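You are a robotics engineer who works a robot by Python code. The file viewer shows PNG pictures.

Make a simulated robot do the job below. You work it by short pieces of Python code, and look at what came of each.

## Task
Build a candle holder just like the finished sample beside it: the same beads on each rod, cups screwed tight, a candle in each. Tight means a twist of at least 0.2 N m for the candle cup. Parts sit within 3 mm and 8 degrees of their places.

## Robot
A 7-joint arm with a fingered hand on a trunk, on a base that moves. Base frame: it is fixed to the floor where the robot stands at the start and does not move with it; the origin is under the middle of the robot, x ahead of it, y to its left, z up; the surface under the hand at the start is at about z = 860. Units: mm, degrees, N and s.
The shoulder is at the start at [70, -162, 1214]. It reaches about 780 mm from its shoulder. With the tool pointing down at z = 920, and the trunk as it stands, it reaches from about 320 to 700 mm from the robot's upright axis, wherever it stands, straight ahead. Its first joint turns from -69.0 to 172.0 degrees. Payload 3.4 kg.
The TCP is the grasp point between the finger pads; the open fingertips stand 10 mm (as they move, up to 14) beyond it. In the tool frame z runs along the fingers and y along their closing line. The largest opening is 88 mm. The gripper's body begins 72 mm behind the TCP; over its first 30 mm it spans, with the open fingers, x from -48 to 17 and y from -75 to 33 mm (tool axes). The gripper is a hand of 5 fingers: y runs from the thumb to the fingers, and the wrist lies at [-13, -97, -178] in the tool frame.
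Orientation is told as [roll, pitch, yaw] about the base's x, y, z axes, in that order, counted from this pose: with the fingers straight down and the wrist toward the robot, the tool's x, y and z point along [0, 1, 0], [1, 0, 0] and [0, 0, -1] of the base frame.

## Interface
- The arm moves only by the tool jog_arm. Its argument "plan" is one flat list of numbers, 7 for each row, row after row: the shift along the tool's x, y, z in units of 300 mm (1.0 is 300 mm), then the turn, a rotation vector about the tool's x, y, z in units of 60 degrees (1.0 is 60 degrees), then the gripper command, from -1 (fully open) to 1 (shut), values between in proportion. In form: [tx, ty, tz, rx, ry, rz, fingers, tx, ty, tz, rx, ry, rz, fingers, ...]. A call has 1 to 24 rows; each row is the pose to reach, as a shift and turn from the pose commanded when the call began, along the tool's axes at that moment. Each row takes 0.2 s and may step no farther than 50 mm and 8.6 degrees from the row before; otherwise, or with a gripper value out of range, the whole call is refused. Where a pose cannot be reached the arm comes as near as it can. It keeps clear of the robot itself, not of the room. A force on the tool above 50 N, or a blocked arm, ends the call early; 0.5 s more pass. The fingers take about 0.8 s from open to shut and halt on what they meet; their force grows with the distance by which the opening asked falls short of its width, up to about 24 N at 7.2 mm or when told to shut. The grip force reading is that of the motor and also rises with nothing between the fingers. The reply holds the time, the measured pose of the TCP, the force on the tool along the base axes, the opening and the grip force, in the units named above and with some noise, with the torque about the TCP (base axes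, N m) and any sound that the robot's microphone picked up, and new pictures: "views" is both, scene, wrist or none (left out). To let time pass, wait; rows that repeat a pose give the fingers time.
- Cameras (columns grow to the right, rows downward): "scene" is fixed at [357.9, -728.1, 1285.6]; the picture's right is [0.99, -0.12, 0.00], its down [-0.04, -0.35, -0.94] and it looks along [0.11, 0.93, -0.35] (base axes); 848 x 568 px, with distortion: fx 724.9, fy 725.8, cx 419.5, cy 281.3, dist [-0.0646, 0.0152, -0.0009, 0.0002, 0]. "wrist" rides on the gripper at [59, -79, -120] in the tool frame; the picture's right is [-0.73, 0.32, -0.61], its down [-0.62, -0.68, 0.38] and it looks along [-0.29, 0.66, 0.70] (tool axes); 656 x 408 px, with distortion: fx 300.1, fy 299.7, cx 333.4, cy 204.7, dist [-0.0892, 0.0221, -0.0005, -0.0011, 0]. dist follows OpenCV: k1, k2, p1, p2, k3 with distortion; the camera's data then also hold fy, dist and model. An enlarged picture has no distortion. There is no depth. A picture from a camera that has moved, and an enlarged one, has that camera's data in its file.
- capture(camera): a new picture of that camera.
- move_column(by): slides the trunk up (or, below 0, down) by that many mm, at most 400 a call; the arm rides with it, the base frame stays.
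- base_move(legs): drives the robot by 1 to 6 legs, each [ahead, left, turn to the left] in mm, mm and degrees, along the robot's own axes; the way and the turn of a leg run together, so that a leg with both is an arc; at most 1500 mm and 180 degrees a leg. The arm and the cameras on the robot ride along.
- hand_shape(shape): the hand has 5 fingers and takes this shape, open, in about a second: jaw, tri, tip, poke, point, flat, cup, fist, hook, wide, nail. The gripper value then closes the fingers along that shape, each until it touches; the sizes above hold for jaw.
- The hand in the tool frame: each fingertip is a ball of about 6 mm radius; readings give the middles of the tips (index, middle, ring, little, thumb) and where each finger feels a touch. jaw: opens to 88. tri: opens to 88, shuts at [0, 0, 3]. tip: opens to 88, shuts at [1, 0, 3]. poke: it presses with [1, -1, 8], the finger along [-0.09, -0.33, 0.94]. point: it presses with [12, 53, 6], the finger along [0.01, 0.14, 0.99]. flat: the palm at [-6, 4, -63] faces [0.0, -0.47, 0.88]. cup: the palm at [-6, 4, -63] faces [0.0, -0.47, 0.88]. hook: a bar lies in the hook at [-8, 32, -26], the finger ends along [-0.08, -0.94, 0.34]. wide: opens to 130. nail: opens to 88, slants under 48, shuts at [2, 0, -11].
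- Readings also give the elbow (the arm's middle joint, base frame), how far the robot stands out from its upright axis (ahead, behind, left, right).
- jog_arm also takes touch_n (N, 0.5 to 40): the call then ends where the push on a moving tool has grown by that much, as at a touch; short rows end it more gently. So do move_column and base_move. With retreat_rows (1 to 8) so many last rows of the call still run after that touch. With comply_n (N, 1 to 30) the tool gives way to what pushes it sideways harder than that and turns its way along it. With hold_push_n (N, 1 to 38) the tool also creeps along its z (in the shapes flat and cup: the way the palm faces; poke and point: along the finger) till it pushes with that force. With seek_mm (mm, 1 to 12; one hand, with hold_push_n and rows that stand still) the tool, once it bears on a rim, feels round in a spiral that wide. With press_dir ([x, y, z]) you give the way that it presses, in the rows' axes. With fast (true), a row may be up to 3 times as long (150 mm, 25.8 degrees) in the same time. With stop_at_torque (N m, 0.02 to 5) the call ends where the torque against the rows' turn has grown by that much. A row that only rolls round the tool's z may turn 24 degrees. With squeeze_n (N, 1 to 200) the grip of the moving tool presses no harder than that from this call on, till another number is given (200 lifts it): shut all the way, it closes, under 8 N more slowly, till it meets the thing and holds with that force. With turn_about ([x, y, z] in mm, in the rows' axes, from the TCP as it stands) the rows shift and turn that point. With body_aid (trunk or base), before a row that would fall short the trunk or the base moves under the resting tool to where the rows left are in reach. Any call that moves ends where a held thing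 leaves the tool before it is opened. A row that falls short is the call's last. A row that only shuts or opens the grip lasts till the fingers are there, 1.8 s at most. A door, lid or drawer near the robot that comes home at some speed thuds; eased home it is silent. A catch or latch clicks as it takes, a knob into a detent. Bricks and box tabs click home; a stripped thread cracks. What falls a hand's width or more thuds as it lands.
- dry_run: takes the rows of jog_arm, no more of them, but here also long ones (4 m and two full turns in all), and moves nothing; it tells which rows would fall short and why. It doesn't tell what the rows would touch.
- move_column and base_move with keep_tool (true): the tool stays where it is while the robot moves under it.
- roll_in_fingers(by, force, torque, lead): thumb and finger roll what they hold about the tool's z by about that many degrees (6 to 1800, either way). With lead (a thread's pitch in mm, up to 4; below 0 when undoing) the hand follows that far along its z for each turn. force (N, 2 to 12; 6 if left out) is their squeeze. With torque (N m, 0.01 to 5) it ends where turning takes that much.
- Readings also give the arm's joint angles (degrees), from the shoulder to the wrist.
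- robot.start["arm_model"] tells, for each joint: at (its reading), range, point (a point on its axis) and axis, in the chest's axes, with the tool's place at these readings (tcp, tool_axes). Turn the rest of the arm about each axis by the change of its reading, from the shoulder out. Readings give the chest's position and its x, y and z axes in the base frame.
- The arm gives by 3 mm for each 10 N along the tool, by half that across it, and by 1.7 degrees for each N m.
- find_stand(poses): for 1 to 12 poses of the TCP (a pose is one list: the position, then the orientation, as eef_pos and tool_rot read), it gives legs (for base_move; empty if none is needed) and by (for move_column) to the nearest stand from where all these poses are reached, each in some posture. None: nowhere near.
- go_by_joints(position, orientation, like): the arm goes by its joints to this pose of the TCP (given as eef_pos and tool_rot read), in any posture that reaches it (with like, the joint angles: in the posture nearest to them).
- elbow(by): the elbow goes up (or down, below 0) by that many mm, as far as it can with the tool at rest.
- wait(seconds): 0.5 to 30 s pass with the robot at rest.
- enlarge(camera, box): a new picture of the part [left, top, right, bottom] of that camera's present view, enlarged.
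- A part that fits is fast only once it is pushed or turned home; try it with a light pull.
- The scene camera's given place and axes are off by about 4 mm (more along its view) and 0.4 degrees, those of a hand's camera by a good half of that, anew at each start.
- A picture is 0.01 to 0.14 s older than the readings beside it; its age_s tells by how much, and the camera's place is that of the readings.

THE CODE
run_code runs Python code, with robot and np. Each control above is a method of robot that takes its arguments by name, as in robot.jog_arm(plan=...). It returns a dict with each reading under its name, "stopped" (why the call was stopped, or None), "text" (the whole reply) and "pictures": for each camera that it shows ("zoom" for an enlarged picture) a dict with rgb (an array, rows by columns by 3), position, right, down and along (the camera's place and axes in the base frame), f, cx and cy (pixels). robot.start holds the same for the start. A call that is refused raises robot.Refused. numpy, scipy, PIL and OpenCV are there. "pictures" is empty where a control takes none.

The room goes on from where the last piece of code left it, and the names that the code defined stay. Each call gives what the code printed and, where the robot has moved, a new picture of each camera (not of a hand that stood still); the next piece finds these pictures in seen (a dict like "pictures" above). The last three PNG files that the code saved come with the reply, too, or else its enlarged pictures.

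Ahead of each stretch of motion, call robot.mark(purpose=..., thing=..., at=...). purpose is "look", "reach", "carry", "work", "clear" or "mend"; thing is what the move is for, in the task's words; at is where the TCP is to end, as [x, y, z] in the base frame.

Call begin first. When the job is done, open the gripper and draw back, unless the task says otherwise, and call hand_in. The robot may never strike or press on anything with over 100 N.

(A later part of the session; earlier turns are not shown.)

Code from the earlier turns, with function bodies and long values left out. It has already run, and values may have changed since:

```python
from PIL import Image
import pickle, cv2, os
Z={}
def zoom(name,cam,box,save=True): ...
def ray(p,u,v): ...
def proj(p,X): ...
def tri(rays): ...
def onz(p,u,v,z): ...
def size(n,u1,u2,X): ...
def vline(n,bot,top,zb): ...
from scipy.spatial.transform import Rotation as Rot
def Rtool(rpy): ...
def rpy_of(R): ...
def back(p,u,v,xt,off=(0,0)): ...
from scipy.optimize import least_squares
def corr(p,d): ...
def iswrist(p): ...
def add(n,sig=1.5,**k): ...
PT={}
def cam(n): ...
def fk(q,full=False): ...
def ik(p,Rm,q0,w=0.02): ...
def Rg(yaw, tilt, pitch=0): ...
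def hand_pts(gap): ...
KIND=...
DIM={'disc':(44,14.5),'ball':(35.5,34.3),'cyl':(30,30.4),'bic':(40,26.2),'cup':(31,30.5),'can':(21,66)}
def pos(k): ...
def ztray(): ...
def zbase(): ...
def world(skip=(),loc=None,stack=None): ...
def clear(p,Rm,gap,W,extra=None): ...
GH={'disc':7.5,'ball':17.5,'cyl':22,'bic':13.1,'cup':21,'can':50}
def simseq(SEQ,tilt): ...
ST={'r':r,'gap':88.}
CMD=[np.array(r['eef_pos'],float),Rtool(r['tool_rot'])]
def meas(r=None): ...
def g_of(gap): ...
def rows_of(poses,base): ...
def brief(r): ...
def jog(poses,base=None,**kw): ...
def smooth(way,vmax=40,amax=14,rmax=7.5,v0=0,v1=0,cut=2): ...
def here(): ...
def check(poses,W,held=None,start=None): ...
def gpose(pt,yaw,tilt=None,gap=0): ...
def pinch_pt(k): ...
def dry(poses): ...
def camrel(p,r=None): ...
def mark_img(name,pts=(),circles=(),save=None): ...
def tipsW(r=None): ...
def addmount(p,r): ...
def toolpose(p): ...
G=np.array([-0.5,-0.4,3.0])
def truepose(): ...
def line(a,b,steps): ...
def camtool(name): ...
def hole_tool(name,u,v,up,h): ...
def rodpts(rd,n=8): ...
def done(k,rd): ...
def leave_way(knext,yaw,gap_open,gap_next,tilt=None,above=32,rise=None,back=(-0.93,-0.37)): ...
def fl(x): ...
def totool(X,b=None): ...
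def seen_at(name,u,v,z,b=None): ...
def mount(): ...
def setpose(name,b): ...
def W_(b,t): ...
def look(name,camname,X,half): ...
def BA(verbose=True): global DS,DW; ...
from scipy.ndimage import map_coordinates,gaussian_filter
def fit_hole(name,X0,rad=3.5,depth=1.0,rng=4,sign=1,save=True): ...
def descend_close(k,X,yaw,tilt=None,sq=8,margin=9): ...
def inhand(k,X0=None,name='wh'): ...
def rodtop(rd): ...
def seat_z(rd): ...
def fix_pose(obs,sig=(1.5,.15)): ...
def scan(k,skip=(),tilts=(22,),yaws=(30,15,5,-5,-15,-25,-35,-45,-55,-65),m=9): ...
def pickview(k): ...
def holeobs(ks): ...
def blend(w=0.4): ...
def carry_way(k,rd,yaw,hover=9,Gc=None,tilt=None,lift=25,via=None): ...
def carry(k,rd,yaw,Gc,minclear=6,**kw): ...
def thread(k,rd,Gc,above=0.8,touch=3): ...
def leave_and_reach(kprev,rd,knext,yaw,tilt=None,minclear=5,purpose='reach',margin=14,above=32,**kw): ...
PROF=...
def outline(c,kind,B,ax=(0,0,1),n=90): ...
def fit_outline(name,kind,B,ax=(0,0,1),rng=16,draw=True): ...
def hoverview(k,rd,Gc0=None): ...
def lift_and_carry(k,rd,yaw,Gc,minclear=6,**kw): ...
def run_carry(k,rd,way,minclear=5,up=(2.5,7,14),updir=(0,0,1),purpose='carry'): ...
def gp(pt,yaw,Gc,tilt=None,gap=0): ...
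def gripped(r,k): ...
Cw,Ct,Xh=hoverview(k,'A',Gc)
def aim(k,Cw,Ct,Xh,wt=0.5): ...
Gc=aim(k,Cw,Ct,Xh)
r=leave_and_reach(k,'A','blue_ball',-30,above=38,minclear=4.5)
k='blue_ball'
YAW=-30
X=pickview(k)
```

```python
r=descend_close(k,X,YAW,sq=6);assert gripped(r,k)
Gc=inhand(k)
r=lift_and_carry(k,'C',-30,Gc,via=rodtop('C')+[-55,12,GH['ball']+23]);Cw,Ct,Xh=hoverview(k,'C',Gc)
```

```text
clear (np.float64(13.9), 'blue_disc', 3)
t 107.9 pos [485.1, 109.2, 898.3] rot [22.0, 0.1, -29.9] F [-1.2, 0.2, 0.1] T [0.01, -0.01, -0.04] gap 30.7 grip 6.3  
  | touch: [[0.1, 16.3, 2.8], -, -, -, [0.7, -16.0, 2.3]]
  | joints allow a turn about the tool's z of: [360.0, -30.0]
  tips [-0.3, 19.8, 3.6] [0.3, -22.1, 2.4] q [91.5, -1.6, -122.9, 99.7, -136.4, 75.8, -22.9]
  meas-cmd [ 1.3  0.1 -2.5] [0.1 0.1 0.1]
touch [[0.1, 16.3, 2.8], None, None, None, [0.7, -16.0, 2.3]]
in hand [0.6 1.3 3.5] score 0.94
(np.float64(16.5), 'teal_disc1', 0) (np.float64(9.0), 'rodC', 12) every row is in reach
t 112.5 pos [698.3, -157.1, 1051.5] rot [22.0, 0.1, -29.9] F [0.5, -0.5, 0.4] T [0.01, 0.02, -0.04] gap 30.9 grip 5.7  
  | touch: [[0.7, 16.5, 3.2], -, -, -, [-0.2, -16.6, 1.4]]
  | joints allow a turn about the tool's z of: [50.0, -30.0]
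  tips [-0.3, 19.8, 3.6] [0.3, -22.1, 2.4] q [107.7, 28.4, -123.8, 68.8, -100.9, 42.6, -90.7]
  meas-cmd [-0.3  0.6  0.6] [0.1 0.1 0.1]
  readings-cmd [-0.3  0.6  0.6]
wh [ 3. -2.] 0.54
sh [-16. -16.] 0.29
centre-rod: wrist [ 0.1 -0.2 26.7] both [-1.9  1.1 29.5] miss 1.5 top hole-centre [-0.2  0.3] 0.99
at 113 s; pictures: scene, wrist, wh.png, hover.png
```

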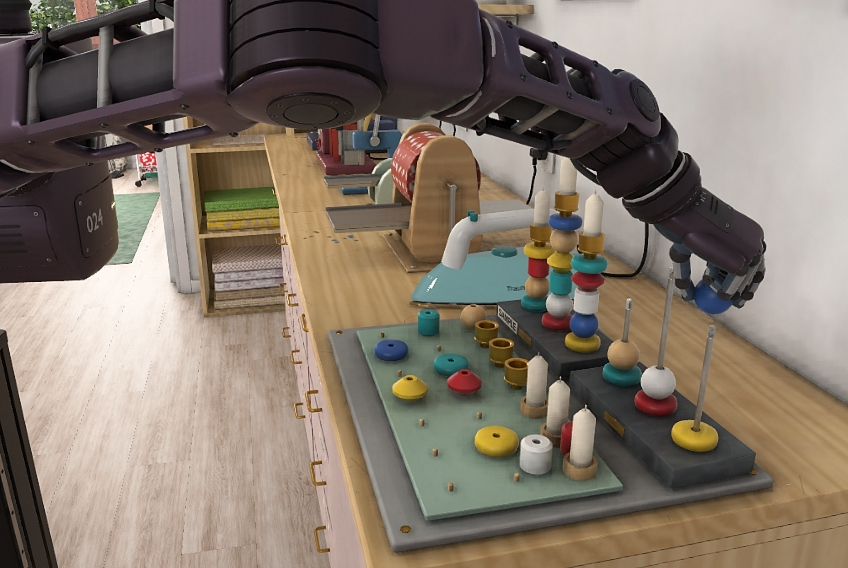

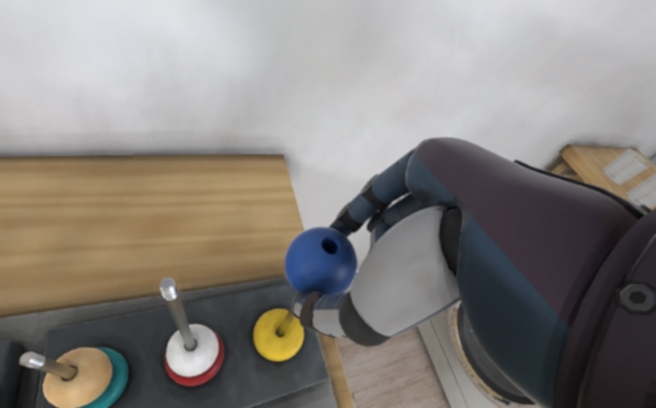

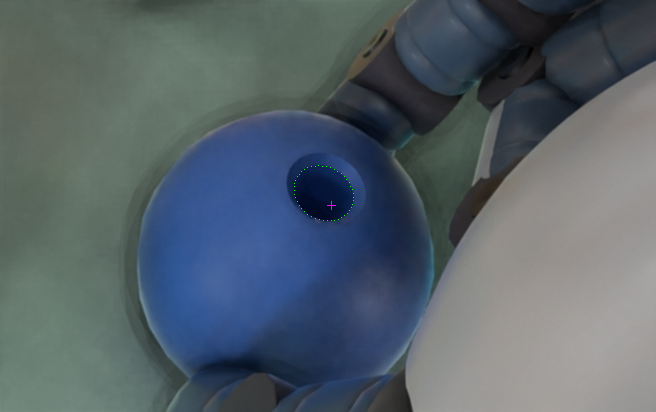

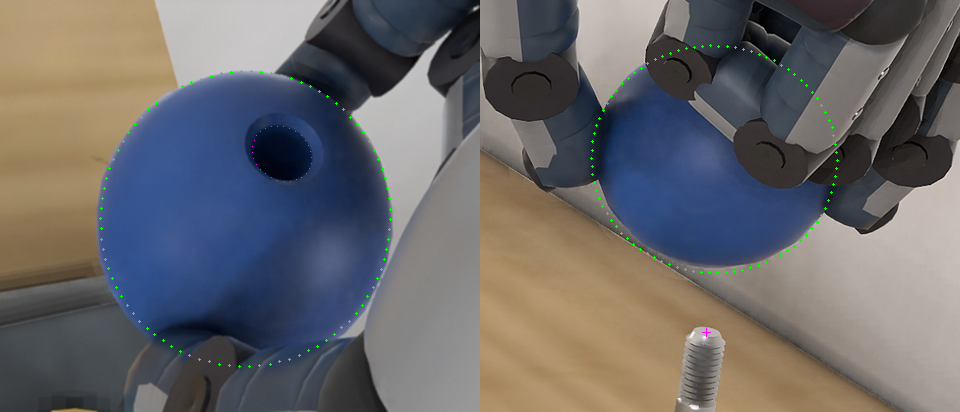

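```python
def hoverview(k,rd,Gc0=None,newpics=True):
    kd=KIND[k];d,hh=DIM[kd];gh=GH[kd];c0=W_(CMD,G if Gc0 is None else Gc0)
    if newpics: look('wh','wrist',c0+[0,0,4],80);look('sh','scene',rodtop(rd)+[0,0,18],71)
    mid=c0+[0,0,hh/2-gh]
    for it in range(2):
        rays=[];B=mid-[0,0,hh/2];txt=''
        for n in('wh','sh'):
            b,sc=fit_outline(n,kd,B,rng=30 if it==0 else 8);rays.append(ray(cam(n),*(proj(cam(n),mid)+b)));txt+=f'{n} {b} {sc:.2f} '
        print(txt)
        if it==0: o,dv=rays[0];Cw=o+dv*(mid[2]-o[2])/dv[2]
        mid,e=tri(rays)
    Ct=mid;o,dv=rays[0];Cr=o+dv*(mid[2]-o[2])/dv[2]
    Xh,sc=fit_hole('wh',Cr+[0,0,hh/2],save=False,rng=5)
    print('centre-rod: wrist',Cw-rodtop(rd),'both',Ct-rodtop(rd),'miss',round(sum(e),1),'top hole-centre',(Xh-Cr)[:2],round(sc,2))
    im=Z['wh']['draw']
    for u,v in proj(cam('wh'),np.array([Xh+[3.5*np.cos(a),3.5*np.sin(a),-1] for a in np.linspace(0,6.28,30)])): cv2.circle(im,(int(round(u)),int(round(v))),0,(255,0,255),-1)
    im2=Z['sh']['draw'];u,v=proj(cam('sh'),rodtop(rd));cv2.drawMarker(im2,(int(round(u)),int(round(v))),(255,0,255),cv2.MARKER_CROSS,9,1)
    Image.fromarray(np.hstack([im[:,80:560],im2[60:472,184:664]])).save('hover.png')
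    return Cw,Ct,Xh-Cr
Cw,Ct,Tl=hoverview(k,'C',Gc,newpics=False)
look('mB','wrist',PT['rodB'],55);mark_img('mB',[PT['rodB']]);print(proj(cam('mB'),PT['rodB']),Z['mB']['f'])
```

```text
wh [ 3. -2.] 0.54 sh [-12. -22.] 0.47 
wh [-1.  1.] 0.61 sh [-2.  1.] 0.47 
centre-rod: wrist [ 0.1 -0.2 26.7] both [-2.   1.3 30.1] miss 0.2 top hole-centre [-0.1  0.2] 0.99
[340.8 201.7] 1623.4
at 113 s; pictures: hover.png, mB.png
```

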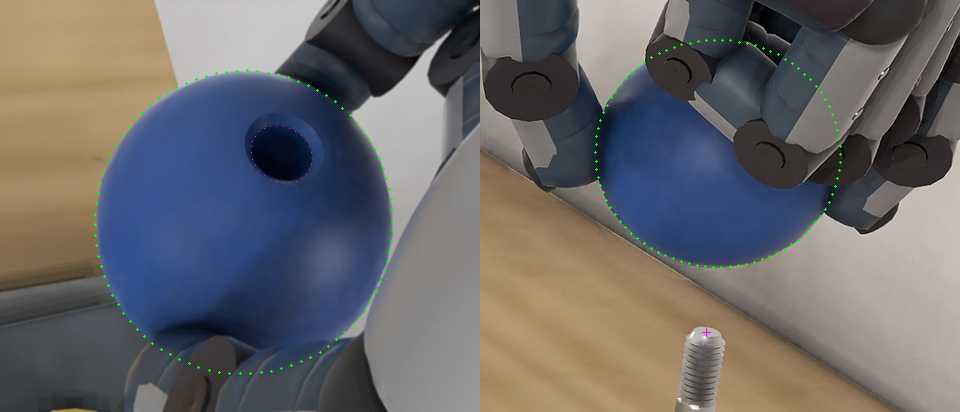

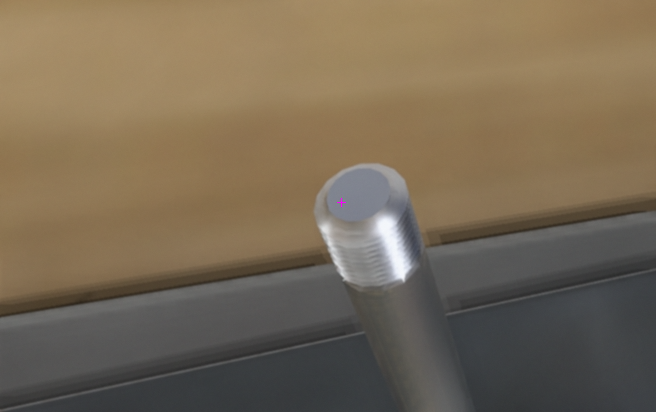

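```python
b=fix_pose([('mB',358,194,PT['rodB'],3)],sig=(1.0,.1));CMD[:]=[b[0],CMD[1]];setpose('wh',CMD)
Cw,Ct,Tl=hoverview(k,'C',Gc,newpics=False)
def aim(k,Ct): return totool(Ct+[0,0,GH[KIND[k]]-DIM[KIND[k]][1]/2])
Gc=aim(k,Ct);print(Gc);r=thread(k,'C',Gc)
```

```text
pose fix [-0.5  1.  -0.  -0.  -0.   0. ] [-0.2  0.1]
wh [ 3. -2.] 0.54 sh [ -6. -19.] 0.47 
wh [-2.  3.] 0.63 sh [ 0. -1.] 0.47 
centre-rod: wrist [-0.3  0.8 26.7] both [-1.9  2.  29.7] miss 0.5 top hole-centre [-0.1  0.2] 0.99
[ 1.8 -0.2  0.7]
clear (np.float64(33.9), 'red_disc', 0) (np.float64(7.3), 'rodC') every row is in reach
t 117.9 pos [698.5, -158.9, 929.7] rot [22.0, 0.1, -29.9] F [-0.9, -1.1, 0.2] T [-0.01, 0.02, 0.0] gap 30.5 grip 5.9  
  | touch: [[-0.5, 16.9, 3.3], -, -, -, [0.0, -16.2, 1.8]]
  | joints allow a turn about the tool's z of: [50.0, -30.0]
  tips [-0.3, 19.8, 3.6] [0.3, -22.1, 2.4] q [92.7, 25.8, -124.1, 62.3, -114.6, 33.6, -80.7]
  meas-cmd [-1.4 -0.4 -0.2] [0.1 0.1 0.1]
underside over seat 0.799622265117705
at 118 s; pictures: scene, wrist, hover.png
```

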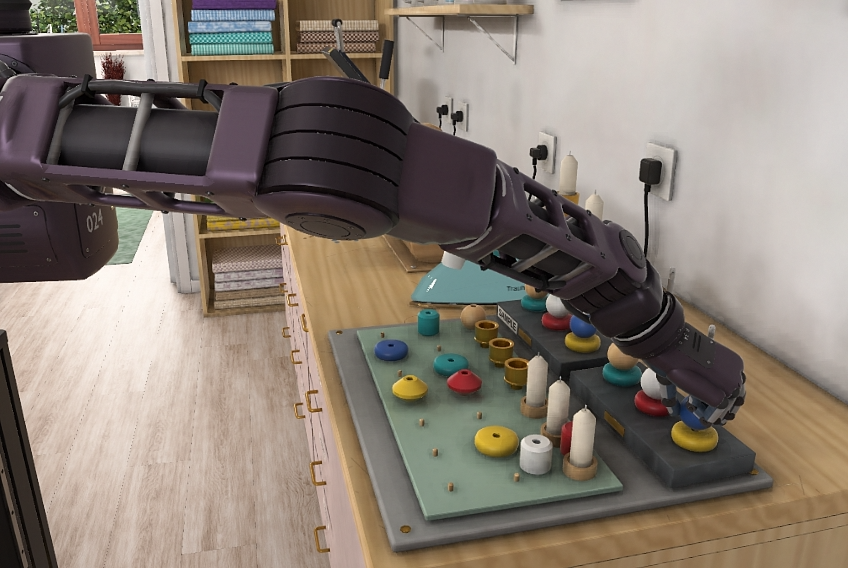

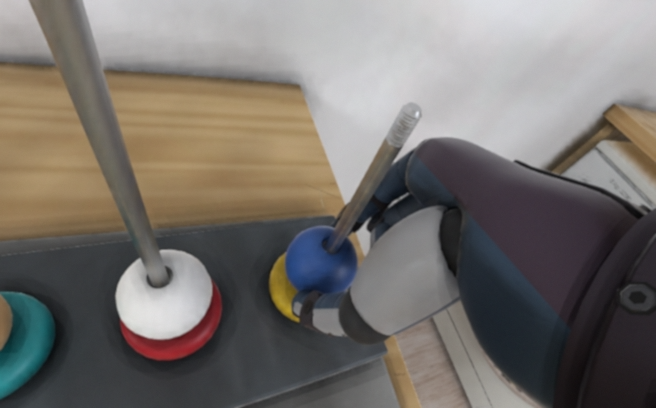

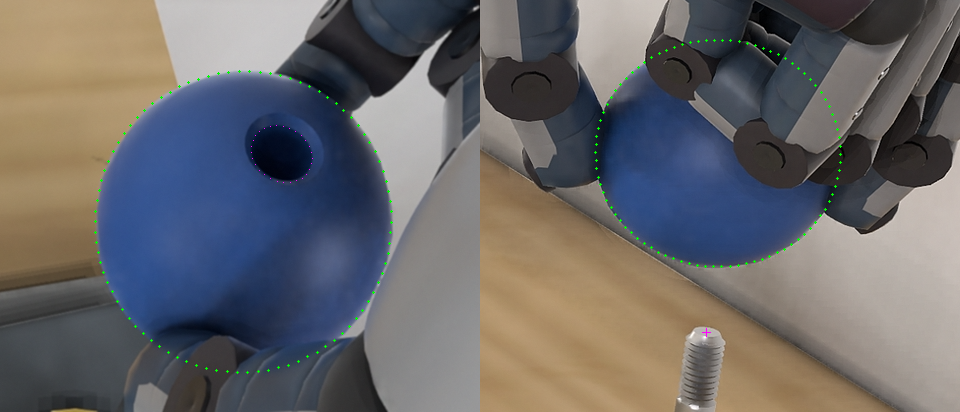

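```python
def fit_tip(name,X,rng=20):
    c=cam(name);im=gaussian_filter(Z[name]['rgb'].astype(float),(1,1,0));uv=proj(c,X);rad=6.05*c['f']/((X-c['position'])@c['along'])
    an=np.radians(np.linspace(5,175,36));nr=np.c_[np.cos(an),np.sin(an)];pts=uv+nr*rad
    def samp(p): return np.stack([map_coordinates(im[...,i],[p[...,1],p[...,0]],order=1,mode='nearest') for i in range(3)],-1)
    sh=np.array([(i,j) for i in np.arange(-rng,rng+.1,1) for j in np.arange(-rng,rng+.1,1)])
    Pp=pts[None]+sh[:,None];a=samp(Pp+nr*2);b=samp(Pp-nr*2)
    blue=np.clip((b[...,2]-b[...,0])/12,0,1)*(b.max(-1)<140)
    sc=(np.tanh(np.linalg.norm(a-b,axis=-1)/45)*(.35+.65*blue)).mean(1);i=sc.argmax()
    return uv+sh[i],sc[i],pts+sh[i]
def pickview(k,usetips=True,others=()):
    look('wp','wrist',pos(k),90);X,sc=fit_hole('wp',pos(k),save=False);uvh=proj(cam('wp'),X);print('seen-model',X-pos(k),round(sc,2))
    r=ST['r'];half=(r['fingertips'][0][1]-r['fingertips'][4][1])/2;tl=[np.array([0,half-.5,3]),np.array([0,-half-.5,2.8])]
    look('sp','scene',CMD[0],71);im2=np.ascontiguousarray(Z['sp']['rgb']).copy();T=[]
    for t in tl:
        uv,s,pts=fit_tip('sp',W_(CMD,t));print('  tip',uv-proj(cam('sp'),W_(CMD,t)),round(s,2))
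        if s>.3 and usetips: T.append((t,uv))
        for u,v in pts: cv2.circle(im2,(int(round(u)),int(round(v))),0,(0,255,0),-1)
    ob=[('wp',*uvh,pos(k),3)]+holeobs(others)
    def res(e):
        b=(CMD[0]+e,CMD[1])
        return np.concatenate([(proj(camtool(n),totool(Xk,b))-[u,v])/s for n,u,v,Xk,s in ob]+[(proj(cam('sp'),W_(b,t))-uv)/[6,3] for t,uv in T]+[e/1.3])
    s=least_squares(res,np.zeros(3));print('  pose fix',s.x,s.fun[:-3]);CMD[0]=CMD[0]+s.x;setpose('wp',CMD)
    X,sc=fit_hole('wp',pos(k),save=False)
    im=np.ascontiguousarray(Z['wp']['rgb']).copy()
    for u,v in proj(cam('wp'),np.array([X+[3.5*np.cos(a),3.5*np.sin(a),-1] for a in np.linspace(0,6.28,30)])): cv2.circle(im,(int(round(u)),int(round(v))),0,(255,0,255),-1)
    Image.fromarray(np.hstack([im[:,120:520],im2[80:492,124:724]])).save('pick.png');print('  final',X-pos(k))
    return X
def inhand(k,name='wh'):
    d,hh=DIM[KIND[k]];top=W_(CMD,G)+[0,0,hh-GH[KIND[k]]]
    look(name,'wrist',top,80);X,sc=fit_hole(name,top,save=False)
    Gc=totool(X-[0,0,hh-GH[KIND[k]]]);print('in hand',Gc,'score',round(sc,2));return Gc
r=leave_and_reach(k,'C','teal_cyl',-25,above=32,minclear=4.5)
k='teal_cyl';YAW=-25;X=pickview(k,others=['wood2'])
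```

```text
(np.float64(7.3), 'rodC', 0) (np.float64(8.9), 'blue_ball', 0) every row is in reach
t 119.4 pos [698.5, -158.7, 929.8] rot [22.0, 0.1, -29.9] F [-0.3, 0.4, -0.1] T [-0.02, -0.01, -0.01] gap 47.7 grip 0.0  
  | mean force: [-0.1, -0.25, -0.2]
  | joints allow a turn about the tool's z of: [50.0, -30.0]
  tips [-0.1, 30.3, 2.7] [-1.0, -30.5, 2.8] q [92.7, 25.8, -124.1, 62.3, -114.6, 33.6, -80.7]
  meas-cmd [-1.4 -0.2 -0.1] [0.1 0.1 0.1]
t 123.8 pos [479.6, 167.0, 936.2] rot [22.0, 0.0, -25.1] F [-0.1, -0.6, -0.8] T [0.01, -0.02, 0.02] gap 44.4 grip 0.1  
  | joints allow a turn about the tool's z of: [80.0, -50.0]
  tips [0.0, 28.4, 3.1] [0.4, -29.1, 2.1] q [90.4, -5.7, -112.5, 95.0, -133.9, 79.8, -33.9]
  meas-cmd [ 2.2 -1.  -1.6] [-0.  -0.  -0.1]
  readings-cmd [ 1.5 -0.7 -2. ]
seen-model [0.  1.3 0. ] 0.97
  tip [4. 5.] 0.6
  tip [7. 5.] 0.69
wood2 [0.1 1.4 0. ] 0.94
  pose fix [ 0.4 -1.4 -0.6] [-0.   0.3  0.2 -0.  -0.2 -0.1 -0.8 -0.1]
  final [0.1 0.  0. ]
at 124 s; pictures: scene, wrist, pick.png
```

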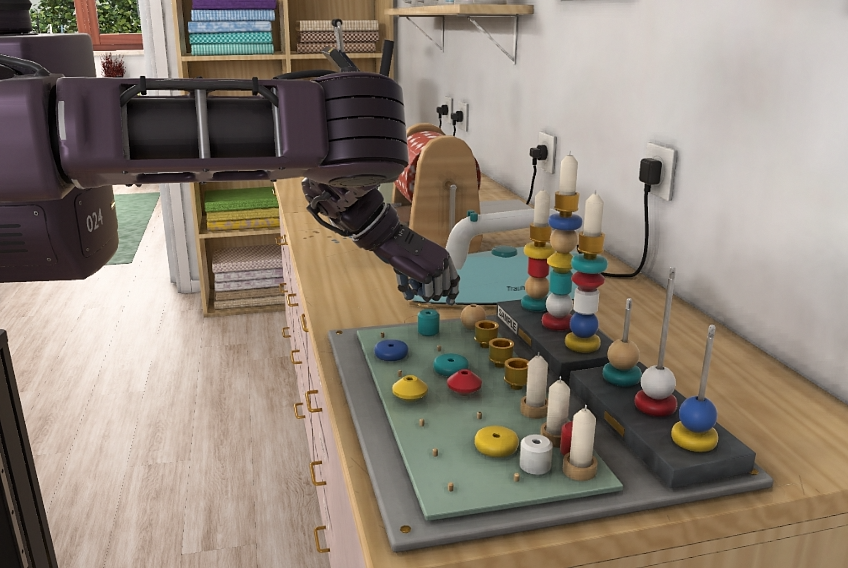

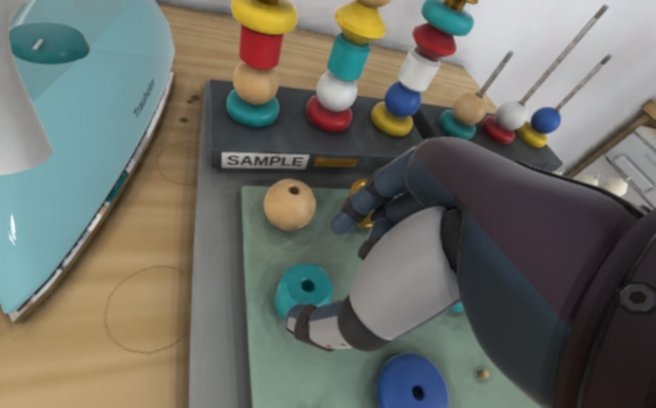

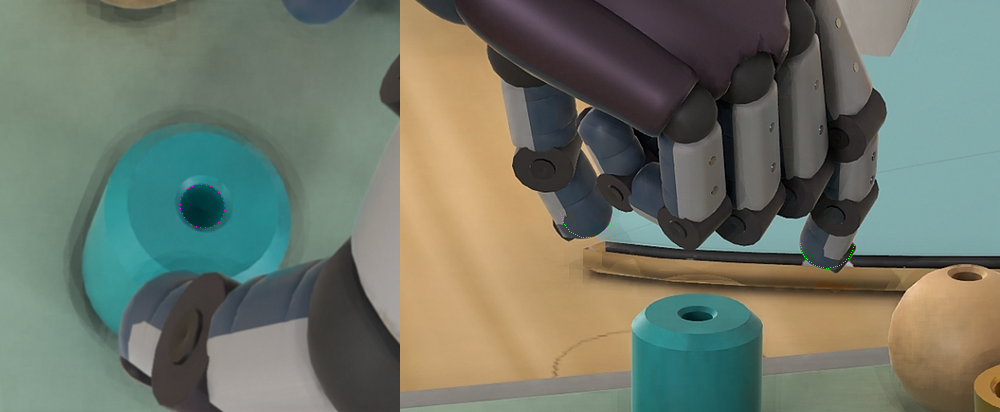

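```python
GH['cyl']=20.5
r=descend_close(k,X,YAW,sq=6);assert gripped(r,k)
Gc=inhand(k)
r=lift_and_carry(k,'B',-40,Gc,via=rodtop('B')+[-55,10,GH['cyl']+23]);Cw,Ct,Tl=hoverview(k,'B',Gc)
```

```text
clear (np.float64(18.9), 'wood2', 3)
t 126.5 pos [477.8, 170.0, 904.4] rot [22.0, 0.0, -25.1] F [0.2, 0.3, 0.5] T [-0.02, 0.03, 0.02] gap 24.4 grip 6.3  
  | touch: [[0.4, 14.2, 3.2], -, -, -, [0.3, -15.4, 0.9]]
  | joints allow a turn about the tool's z of: [80.0, -40.0]
  tips [-0.2, 17.1, 3.0] [-0.5, -19.0, 2.3] q [83.0, -5.9, -112.0, 91.5, -140.3, 80.4, -35.5]
  meas-cmd [0.3 2.  0.1] [ 0.   0.  -0.1]
touch [[0.4, 14.2, 3.2], None, None, None, [0.3, -15.4, 0.9]]
in hand [-1.2 -0.2  2.7] score 0.94
(np.float64(23.4), 'wood2', 0) (np.float64(9.0), 'rodB', 12) every row is in reach
t 131.3 pos [690.3, -86.6, 1090.6] rot [22.0, -0.1, -40.0] F [-0.5, 0.2, -0.9] T [-0.01, 0.03, 0.02] gap 24.4 grip 6.4  
  | touch: [[-0.3, 13.6, 3.6], -, -, -, [0.3, -14.7, 1.9]]
  | joints allow a turn about the tool's z of: [40.0, -50.0]
  tips [-0.2, 17.1, 3.0] [-0.5, -19.0, 2.3] q [108.5, 19.4, -116.4, 69.1, -107.2, 59.5, -73.8]
  meas-cmd [0.7 1.7 2.2] [-0.1 -0.1 -0. ]
  readings-cmd [1.1 1.3 1.2]
wh [1. 3.] 0.55 sh [  2. -14.] 0.59 
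wh [-1.  8.] 0.44 sh [ 4. -1.] 0.58 
centre-rod: wrist [ 0.1  0.5 25. ] both [-0.   1.  26.9] miss 1.6 top hole-centre [ 0.4 -0.1] 0.99
at 131 s; pictures: scene, wrist, hover.png
```

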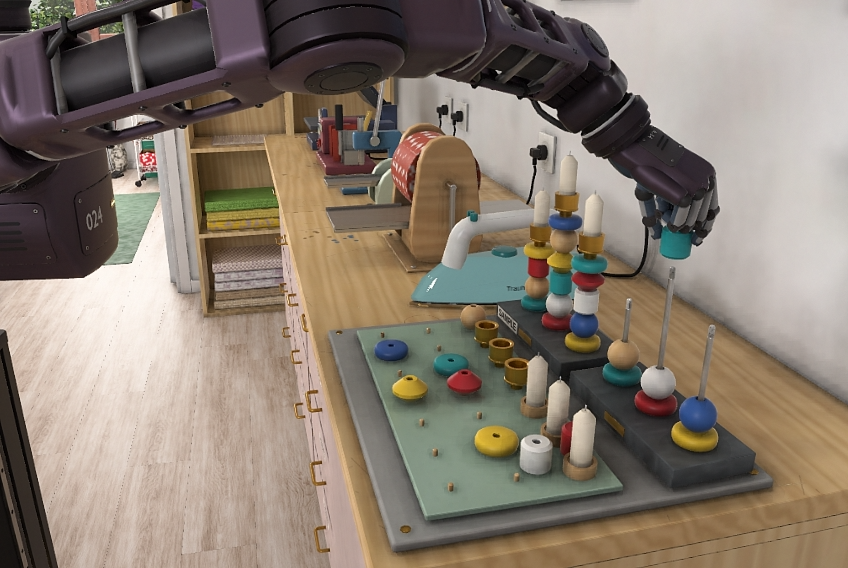

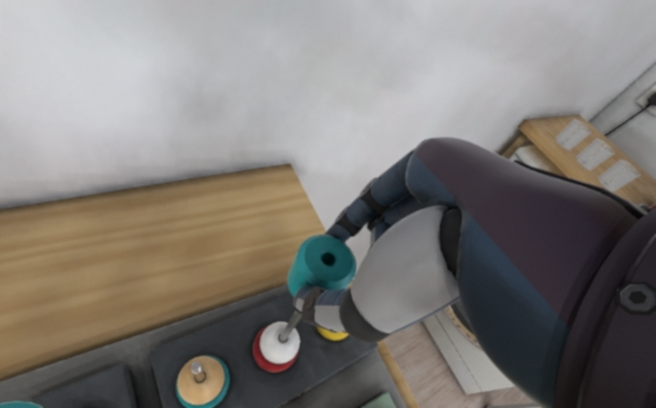

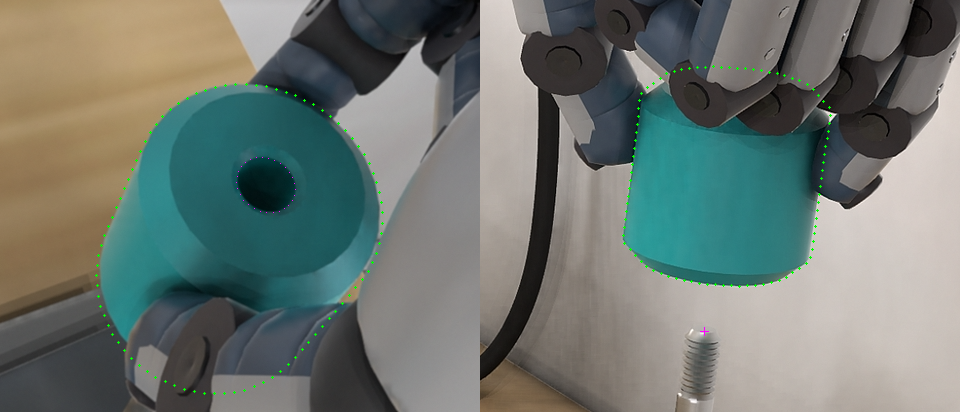

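```python
Gc=aim(k,np.r_[(Cw+Ct)[:2]/2,Ct[2]]);print(Gc);r=thread(k,'B',Gc);assert not r['stopped'] and r['finger_gap']>20
scan('white_cyl',tilts=(22,16),yaws=(-15,-25,-35,-45,-55,-65,-75,-85),m=8)
```

```text
[-0.6 -0.8  0.9]
clear (np.float64(15.8), 'rodC', 0) (np.float64(5.4), 'rodB') every row is in reach
t 136.4 pos [688.8, -87.5, 970.4] rot [22.1, -0.2, -40.0] F [0.9, -2.3, 0.9] T [-0.05, -0.02, 0.0] gap 24.4 grip 6.2  
  | touch: [[0.1, 14.0, 2.7], -, -, -, [0.6, -13.7, 1.8]]
  | joints allow a turn about the tool's z of: [40.0, -110.0]
  tips [0.2, 18.5, 3.4] [-0.5, -19.0, 2.3] q [96.4, 18.2, -120.3, 68.2, -119.7, 51.9, -62.4]
  meas-cmd [-1.2  0.9  0.9] [-0.1 -0.2  0. ]
underside over seat 0.7528931345772207
white_cyl 22 -15:-5.1can3 -25:-0.9can3 -35:2.1yel_disc2 -45:1.1yel_disc2 -55:0.9yel_disc2 -65:1.3yel_disc2 -75:2.7yel_disc2 -85:5.1yel_disc2
white_cyl 16 -15:-6.7can3 -25:-3.1can3 -35:1.7can3 -45:1.1yel_disc2 -55:0.9yel_disc2 -65:1.3yel_disc2 -75:2.7yel_disc2 -85:5.2yel_disc2
at 136 s; pictures: scene, wrist
```

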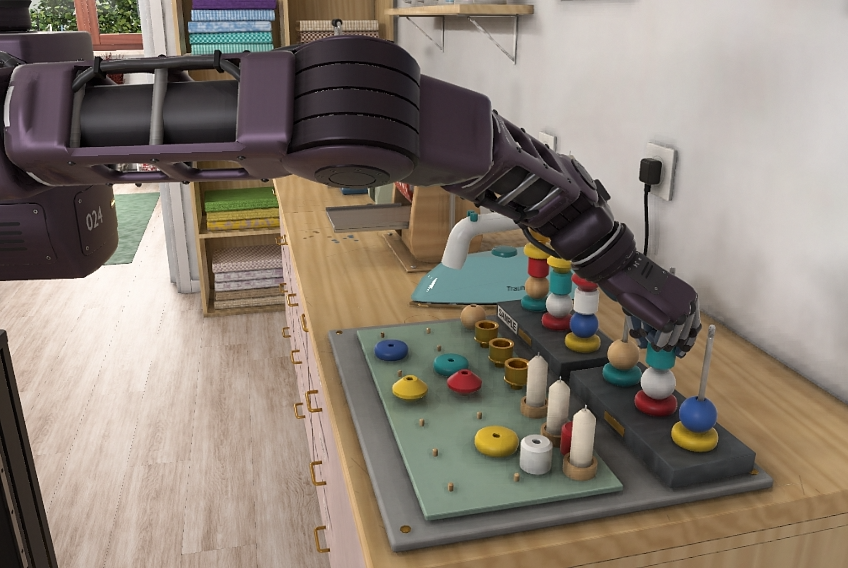

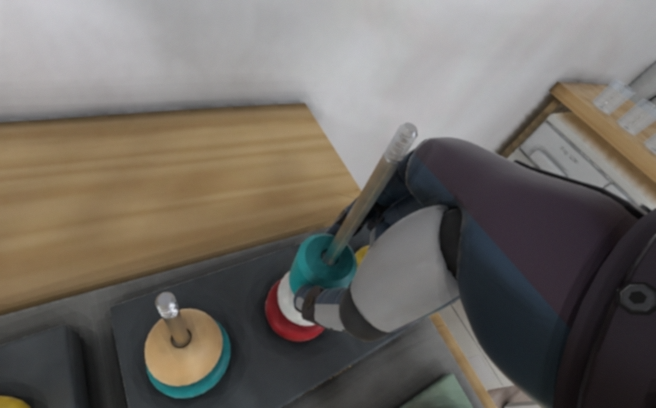

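```python
GH['cyl']=23
r=leave_and_reach(k,'B','white_cyl',-50,above=30,minclear=4.5,margin=12)
k='white_cyl';YAW=-50;X=pickview(k,others=['red_cyl'])
```

```text
(np.float64(5.4), 'rodB', 0) (np.float64(6.0), 'can3', 6) every row is in reach
t 138.0 pos [689.5, -87.2, 970.3] rot [22.1, -0.2, -40.0] F [-0.2, 0.6, -0.1] T [0.0, 0.01, 0.02] gap 41.9 grip 0.0  
  | mean force: [0.21, -0.81, 0.27]
  | joints allow a turn about the tool's z of: [40.0, -110.0]
  tips [0.2, 26.7, 4.6] [0.3, -27.1, 2.2] q [96.3, 18.1, -120.3, 68.0, -119.8, 51.8, -62.4]
  meas-cmd [-0.5  1.2  0.8] [-0.1 -0.2  0. ]
t 140.6 pos [537.6, -158.7, 937.3] rot [22.0, -0.1, -50.2] F [-0.1, -0.1, -1.0] T [-0.02, 0.01, 0.04] gap 41.9 grip 0.1  
  | joints allow a turn about the tool's z of: [360.0, -30.0]
  tips [0.2, 26.7, 4.6] [0.3, -27.1, 2.2] q [100.3, 38.4, -127.7, 113.3, -139.9, 71.7, -28.9]
  meas-cmd [-0.7  1.4  0.4] [-0.1 -0.1 -0.2]
  readings-cmd [-1.2  1.5  1.2]
seen-model [-1.6 -0.5  0. ] 0.92
  tip [ 8. -8.] 0.46
  tip [-13.  20.] 0.27
red_cyl [-1.3 -0.9  0. ] 0.99
  pose fix [1.2 1.4 0.5] [ 0.7 -0.1 -0.7  0.1 -0.5  0.1]
  final [-0.3  0.7  0. ]
at 141 s; pictures: scene, wrist, pick.png
```

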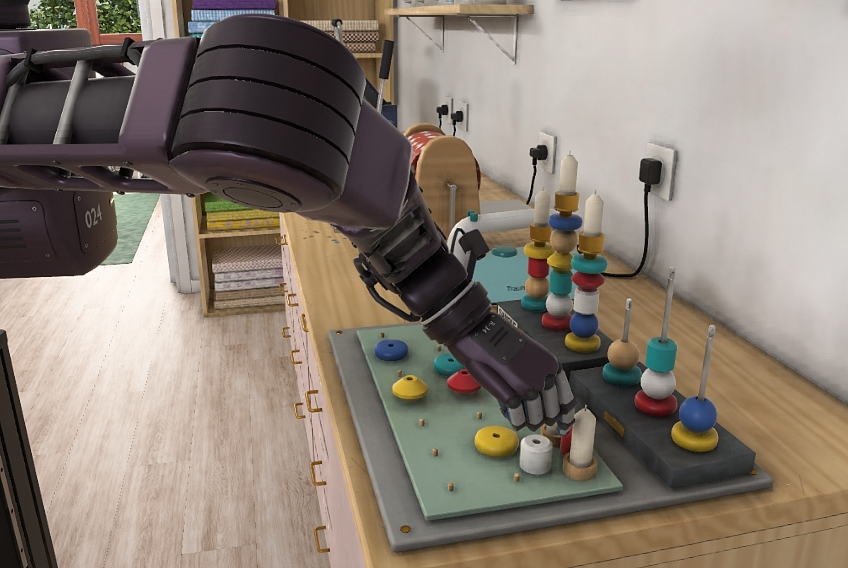

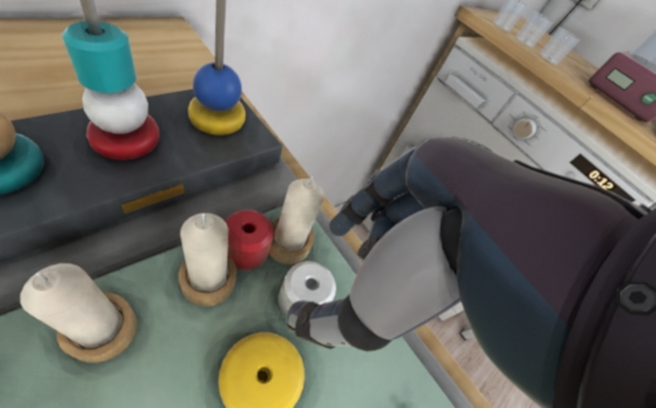

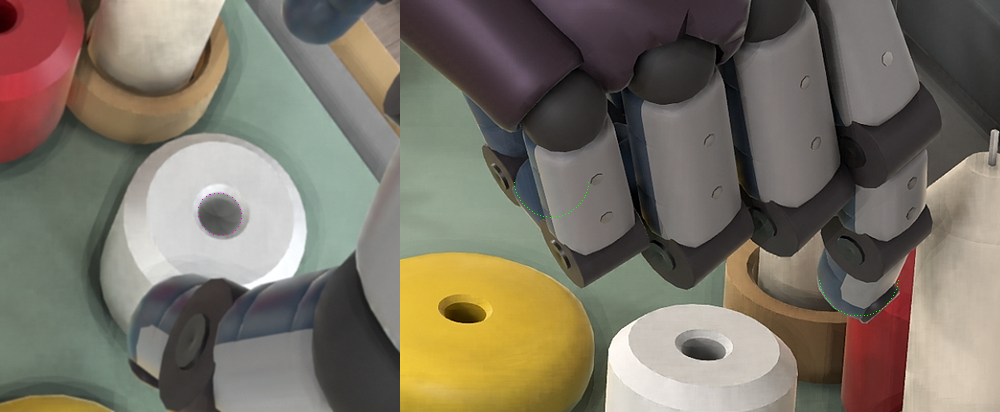

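```python
tg=gpose(X+[0,0,GH['cyl']-31],YAW,gap=38);c=check([tg],world([k]));print(c);assert c[0]>2
r=descend_close(k,X,YAW,sq=6,margin=8);assert gripped(r,k)
Gc=inhand(k)
c0=W_(CMD,Gc);e=rodtop('C')+[0,0,GH['cyl']+9]
way=[gp(c0+[-3,0,72],-50,Gc),gp(c0+[15,0,125],-46,Gc),gp(e+[-50,0,14],-32,Gc),gp(e+[0,0,12],-30,Gc),gp(e,-30,Gc)]
r=run_carry(k,'C',way);Cw,Ct,Tl=hoverview(k,'C',Gc)
```

```text
(np.float64(3.1), 'yel_disc2', 0)
clear (np.float64(3.1), 'yel_disc2', 3)
t 143.0 pos [537.4, -158.8, 907.6] rot [22.0, -0.1, -50.2] F [0.3, 0.3, -0.6] T [-0.01, 0.01, 0.04] gap 22.2 grip 6.2  
  | touch: [[-0.1, 11.6, 3.4], -, -, -, [-0.4, -17.2, 2.8]]
  | joints allow a turn about the tool's z of: [360.0, -20.0]
  tips [-0.1, 15.0, 2.8] [-0.4, -20.6, 2.4] q [95.6, 37.3, -128.3, 110.6, -144.1, 70.6, -26.6]
  meas-cmd [-1.7  0.2  1. ] [-0.1 -0.1 -0.2]
touch [[-0.1, 11.6, 3.4], None, None, None, [-0.4, -17.2, 2.8]]
in hand [-0.8 -3.2  2.9] score 0.61
(np.float64(10.5), 'can3ring', 0) (np.float64(9.1), 'rodC', 8) every row is in reach
t 146.3 pos [704.2, -160.5, 1058.5] rot [21.5, 0.0, -30.2] F [-0.2, -0.7, 0.2] T [0.01, 0.03, 0.01] gap 22.1 grip 6.6  
  | touch: [[0.3, 12.2, 3.1], -, -, -, [-0.9, -16.7, 3.1]]
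  | joints allow a turn about the tool's z of: [50.0, -30.0]
  tips [-0.1, 15.0, 2.8] [-0.4, -20.6, 2.4] q [104.9, 28.6, -118.1, 65.7, -102.2, 45.8, -94.3]
  meas-cmd [-4.4 -1.2 -0.5] [-0.4  0.2 -0.2]
  readings-cmd [-4.3 -1.2 -0.4]
wh [-6.  3.] 0.45 sh [-5. -9.] 0.44 
wh [1. 3.] 0.48 sh [ 1. -1.] 0.44 
centre-rod: wrist [ 3.1 -0.1 26.3] both [ 2.6 -0.  27.5] miss 0.5 top hole-centre [-0.2  0. ] 0.95
at 146 s; pictures: scene, wrist, hover.png
```

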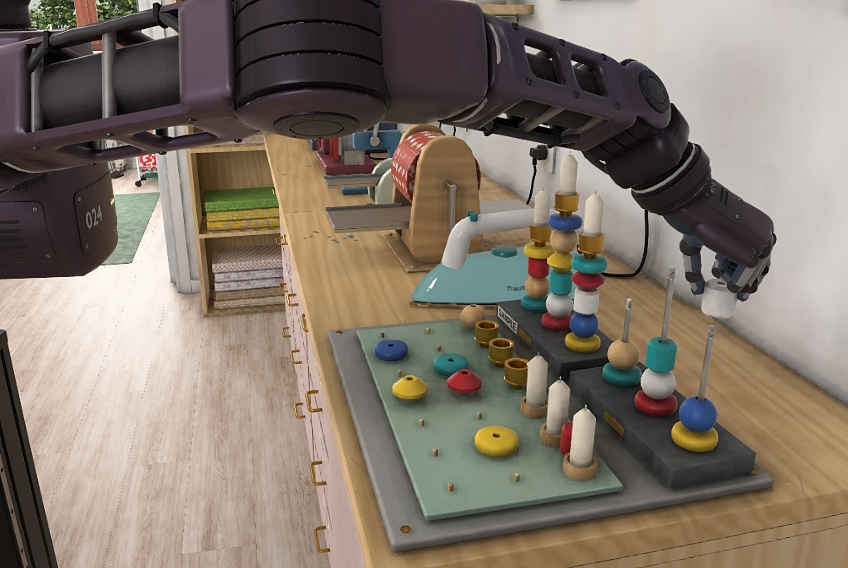

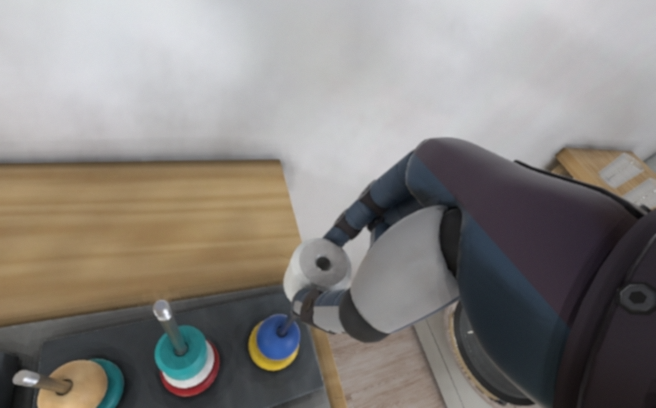

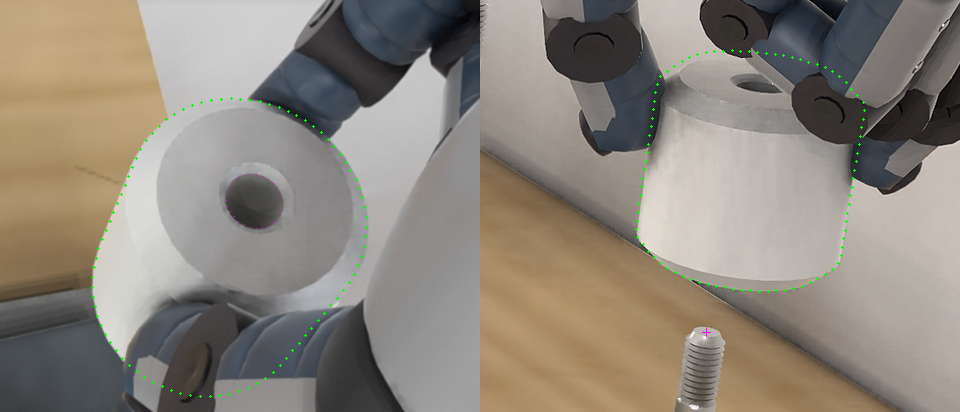

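```python
with np.printoptions(precision=4): print(CMD[1].T@CMD[1])
def ortho(Rm):
    U,_,Vt=np.linalg.svd(Rm);return U@Vt
c=robot.capture(camera='wrist')['pictures']['wrist'];tp=toolpose(c);print(tp[0],np.round(rpy_of(tp[1]),2),meas()[0])
CMD[:]=[(tp[0]+meas()[0])/2,ortho(tp[1]+meas()[1])]
def jog(poses,base=None,**kw):
    r=robot.jog_arm(plan=rows_of(poses,CMD),**kw);ST['r']=r;ST['gap']=poses[-1][2]
    if r['stopped'] or 'hold_push_n' in kw or 'comply_n' in kw: CMD[:]=meas(r)
    else: CMD[:]=[np.array(poses[-1][0],float),ortho(poses[-1][1])]
    brief(r);print('  meas-cmd',meas(r)[0]-CMD[0],np.round(Rot.from_matrix(meas(r)[1]@CMD[1].T).as_rotvec(degrees=True),2))
    return r
for rd in 'AB':
    look('m'+rd,'wrist',PT['rod'+rd],55);mark_img('m'+rd,[PT['rod'+rd]]);print(proj(cam('m'+rd),PT['rod'+rd]))
```

```text
[[ 1.0873 -0.002   0.0247]
 [-0.002   1.1124  0.0019]
 [ 0.0247  0.0019  1.0646]]
[ 704.4 -160.6 1058.7] [ 21.6  -0.  -30.2] [ 704.2 -160.5 1058.5]
[ 87.7 232.3]
[338.  202.3]
at 146 s; pictures: mA.png, mB.png
```

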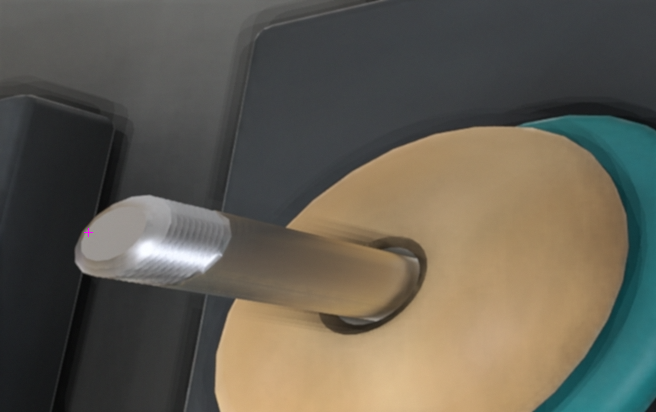

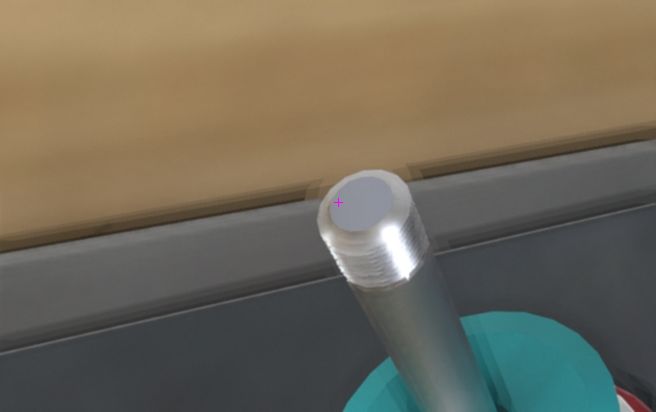

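```python
b=fix_pose([('mA',112,231,PT['rodA'],3),('mB',360,203,PT['rodB'],3)],sig=(1.2,.12));CMD[:]=[b[0],ortho(b[1])]
Cw,Ct,Tl=hoverview(k,'C',Gc);print(CMD[0],np.round(rpy_of(CMD[1]),2))
```

```text
pose fix [ 0.   1.3  0.4  0.  -0.  -0. ] [-0.1 -0.1 -0.1  0.1]
wh [ 0. -9.] 0.40 sh [11. -7.] 0.44 
wh [-2.  4.] 0.40 sh [ 3. -1.] 0.44 
centre-rod: wrist [ 2.2 -0.7 26.6] both [ 2.2 -0.5 27.5] miss 1.0 top hole-centre [0.2 0. ] 0.95
[ 704.3 -159.3 1059. ] [ 21.6  -0.  -30.2]
at 146 s; pictures: hover.png
```

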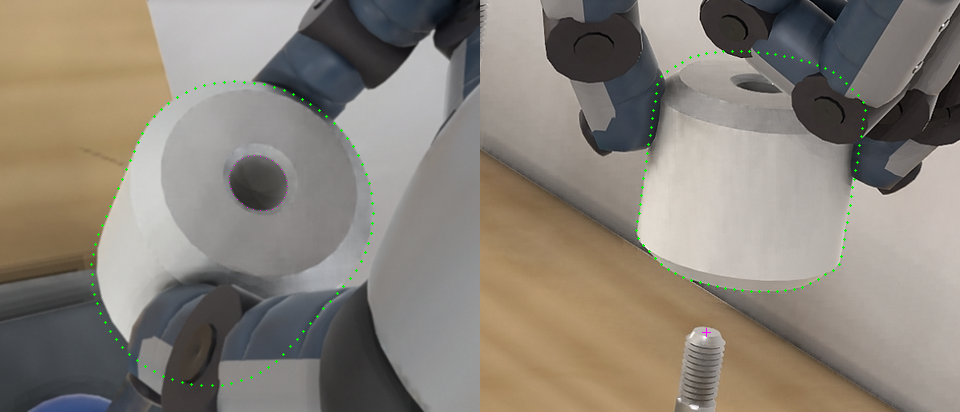

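```python
PROF['cyl']=[(11.8,.3),(14.6,3),(14.6,27.6),(11.8,30.4)]
Gc=aim(k,Ct+[-.2,0,0]);print(Gc);r=thread(k,'C',Gc);assert not r['stopped'] and r['finger_gap']>18
scan('yel_bic',yaws=(5,-5,-15,-25,-35,-45));scan('red_bic',skip=['yel_bic'],yaws=(5,-5,-15,-25,-35,-45))
```

```text
[ 0.1 -2.4  2.3]
clear (np.float64(38.5), 'teal_cyl', 0) (np.float64(7.0), 'rodC') every row is in reach
t 150.4 pos [702.3, -161.0, 972.9] rot [21.5, 0.0, -30.2] F [-2.0, 0.5, 0.5] T [-0.01, 0.03, 0.0] gap 22.1 grip 5.6  
  | touch: [[0.1, 12.4, 2.5], -, -, -, [0.0, -16.7, 3.3]]
  | joints allow a turn about the tool's z of: [50.0, -30.0]
  tips [-0.1, 15.0, 2.8] [-0.4, -20.6, 2.4] q [95.8, 27.3, -120.2, 63.8, -111.3, 38.6, -86.2]
  meas-cmd [-0.  -2.2 -0.2] [-0.1  0.  -0. ]
underside over seat 0.7999999999999545
yel_bic 22 5:5.2red_bic -5:7.0red_bic -15:10.4red_bic -25:14.5red_bic -35:19.0red_bic -45:24.1red_bic
red_bic 22 5:9.3cup3 -5:11.4cup3 -15:14.7cup3 -25:18.9cup3 -35:16.4teal_disc1 -45:11.4teal_disc1
at 150 s; pictures: scene, wrist
```

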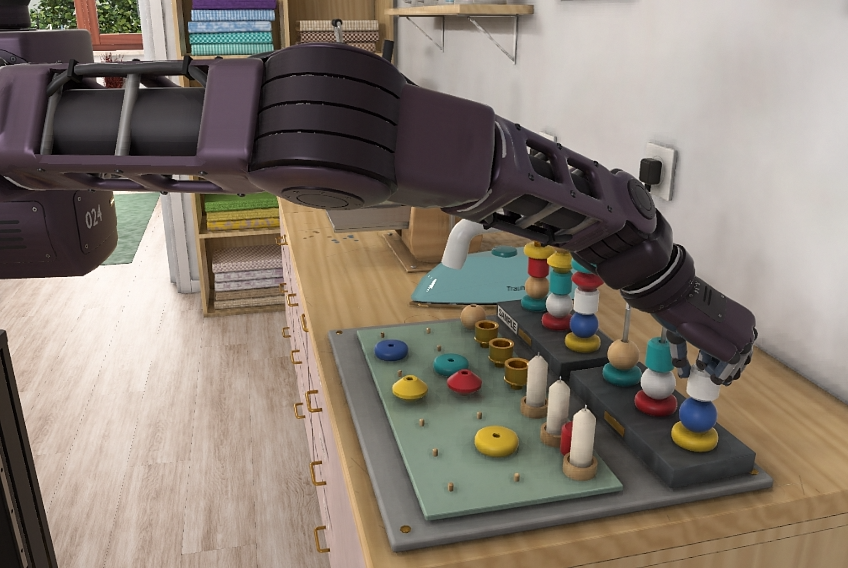

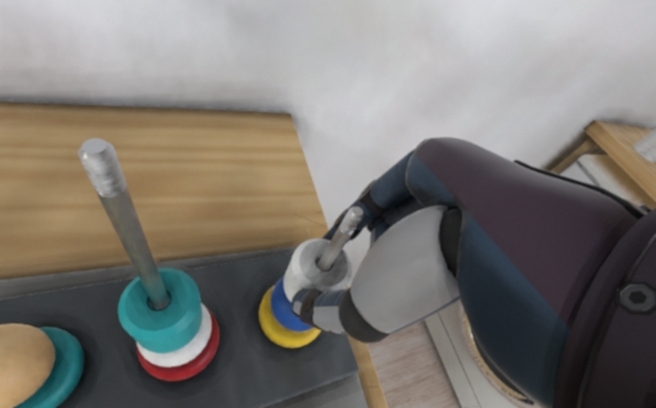

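```python
r=leave_and_reach(k,'C','yel_bic',-22,above=32,minclear=4.5)
k='yel_bic';YAW=-22;X=pickview(k,others=['red_bic','teal_disc1','blue_disc'])
B=np.r_[pos(k)[:2],ztray()+.2]
c=cam('s_b');im=np.ascontiguousarray(Z['s_b']['rgb']).copy()
for rr,z in PROF['bic']:
    for u,v in proj(c,np.array([B+[rr*np.cos(a),rr*np.sin(a),z] for a in np.linspace(0,6.28,70)])): cv2.circle(im,(int(round(u)),int(round(v))),0,(255,0,255),-1)
Image.fromarray(im[70:270,40:290]).resize((750,600),Image.LANCZOS).save('bic.png')
```

```text
(np.float64(7.0), 'rodC', 0) (np.float64(13.7), 'rodC', 0) every row is in reach
t 152.0 pos [702.6, -161.1, 972.8] rot [21.5, 0.0, -30.2] F [0.8, 0.4, -0.4] T [0.0, -0.01, 0.04] gap 42.2 grip 0.1  
  | mean force: [-0.4, 0.2, -0.21]
  | joints allow a turn about the tool's z of: [50.0, -30.0]
  tips [0.2, 27.5, 4.1] [0.0, -28.0, 3.7] q [95.8, 27.4, -120.2, 63.9, -111.3, 38.6, -86.1]
  meas-cmd [ 0.3 -2.3 -0.3] [-0.1  0.  -0. ]
t 155.0 pos [433.7, -11.5, 927.1] rot [22.2, -0.1, -21.7] F [0.0, -0.3, 0.1] T [-0.01, -0.01, 0.03] gap 56.1 grip 0.1  
  | joints allow a turn about the tool's z of: [360.0, -10.0]
  tips [-0.1, 34.2, 4.0] [0.3, -34.0, 3.7] q [94.9, 25.6, -124.5, 130.7, -151.1, 78.7, -28.0]
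  meas-cmd [-0.4  0.4 -2.3] [ 0.1 -0.2  0.3]
  readings-cmd [-1.4 -0.1 -1.6]
seen-model [-0.3  0.7  0. ] 0.92
  tip [2. 1.] 0.37
  tip [3. 5.] 0.43
red_bic [-0.7  0.2  0. ] 0.99
teal_disc1 [-0.4 -0.2  0. ] 0.98
blue_disc [ 0.4 -0.5  0. ] 0.99
  pose fix [-0.2  0.1  0.4] [ 1.4 -0.6  0.6 -1.1 -0.1 -0.7 -1.4  0.9 -0.5 -1.1 -0.7 -2.4]
  final [-0.4  0.7  0. ]
at 155 s; pictures: scene, wrist, pick.png, bic.png
```

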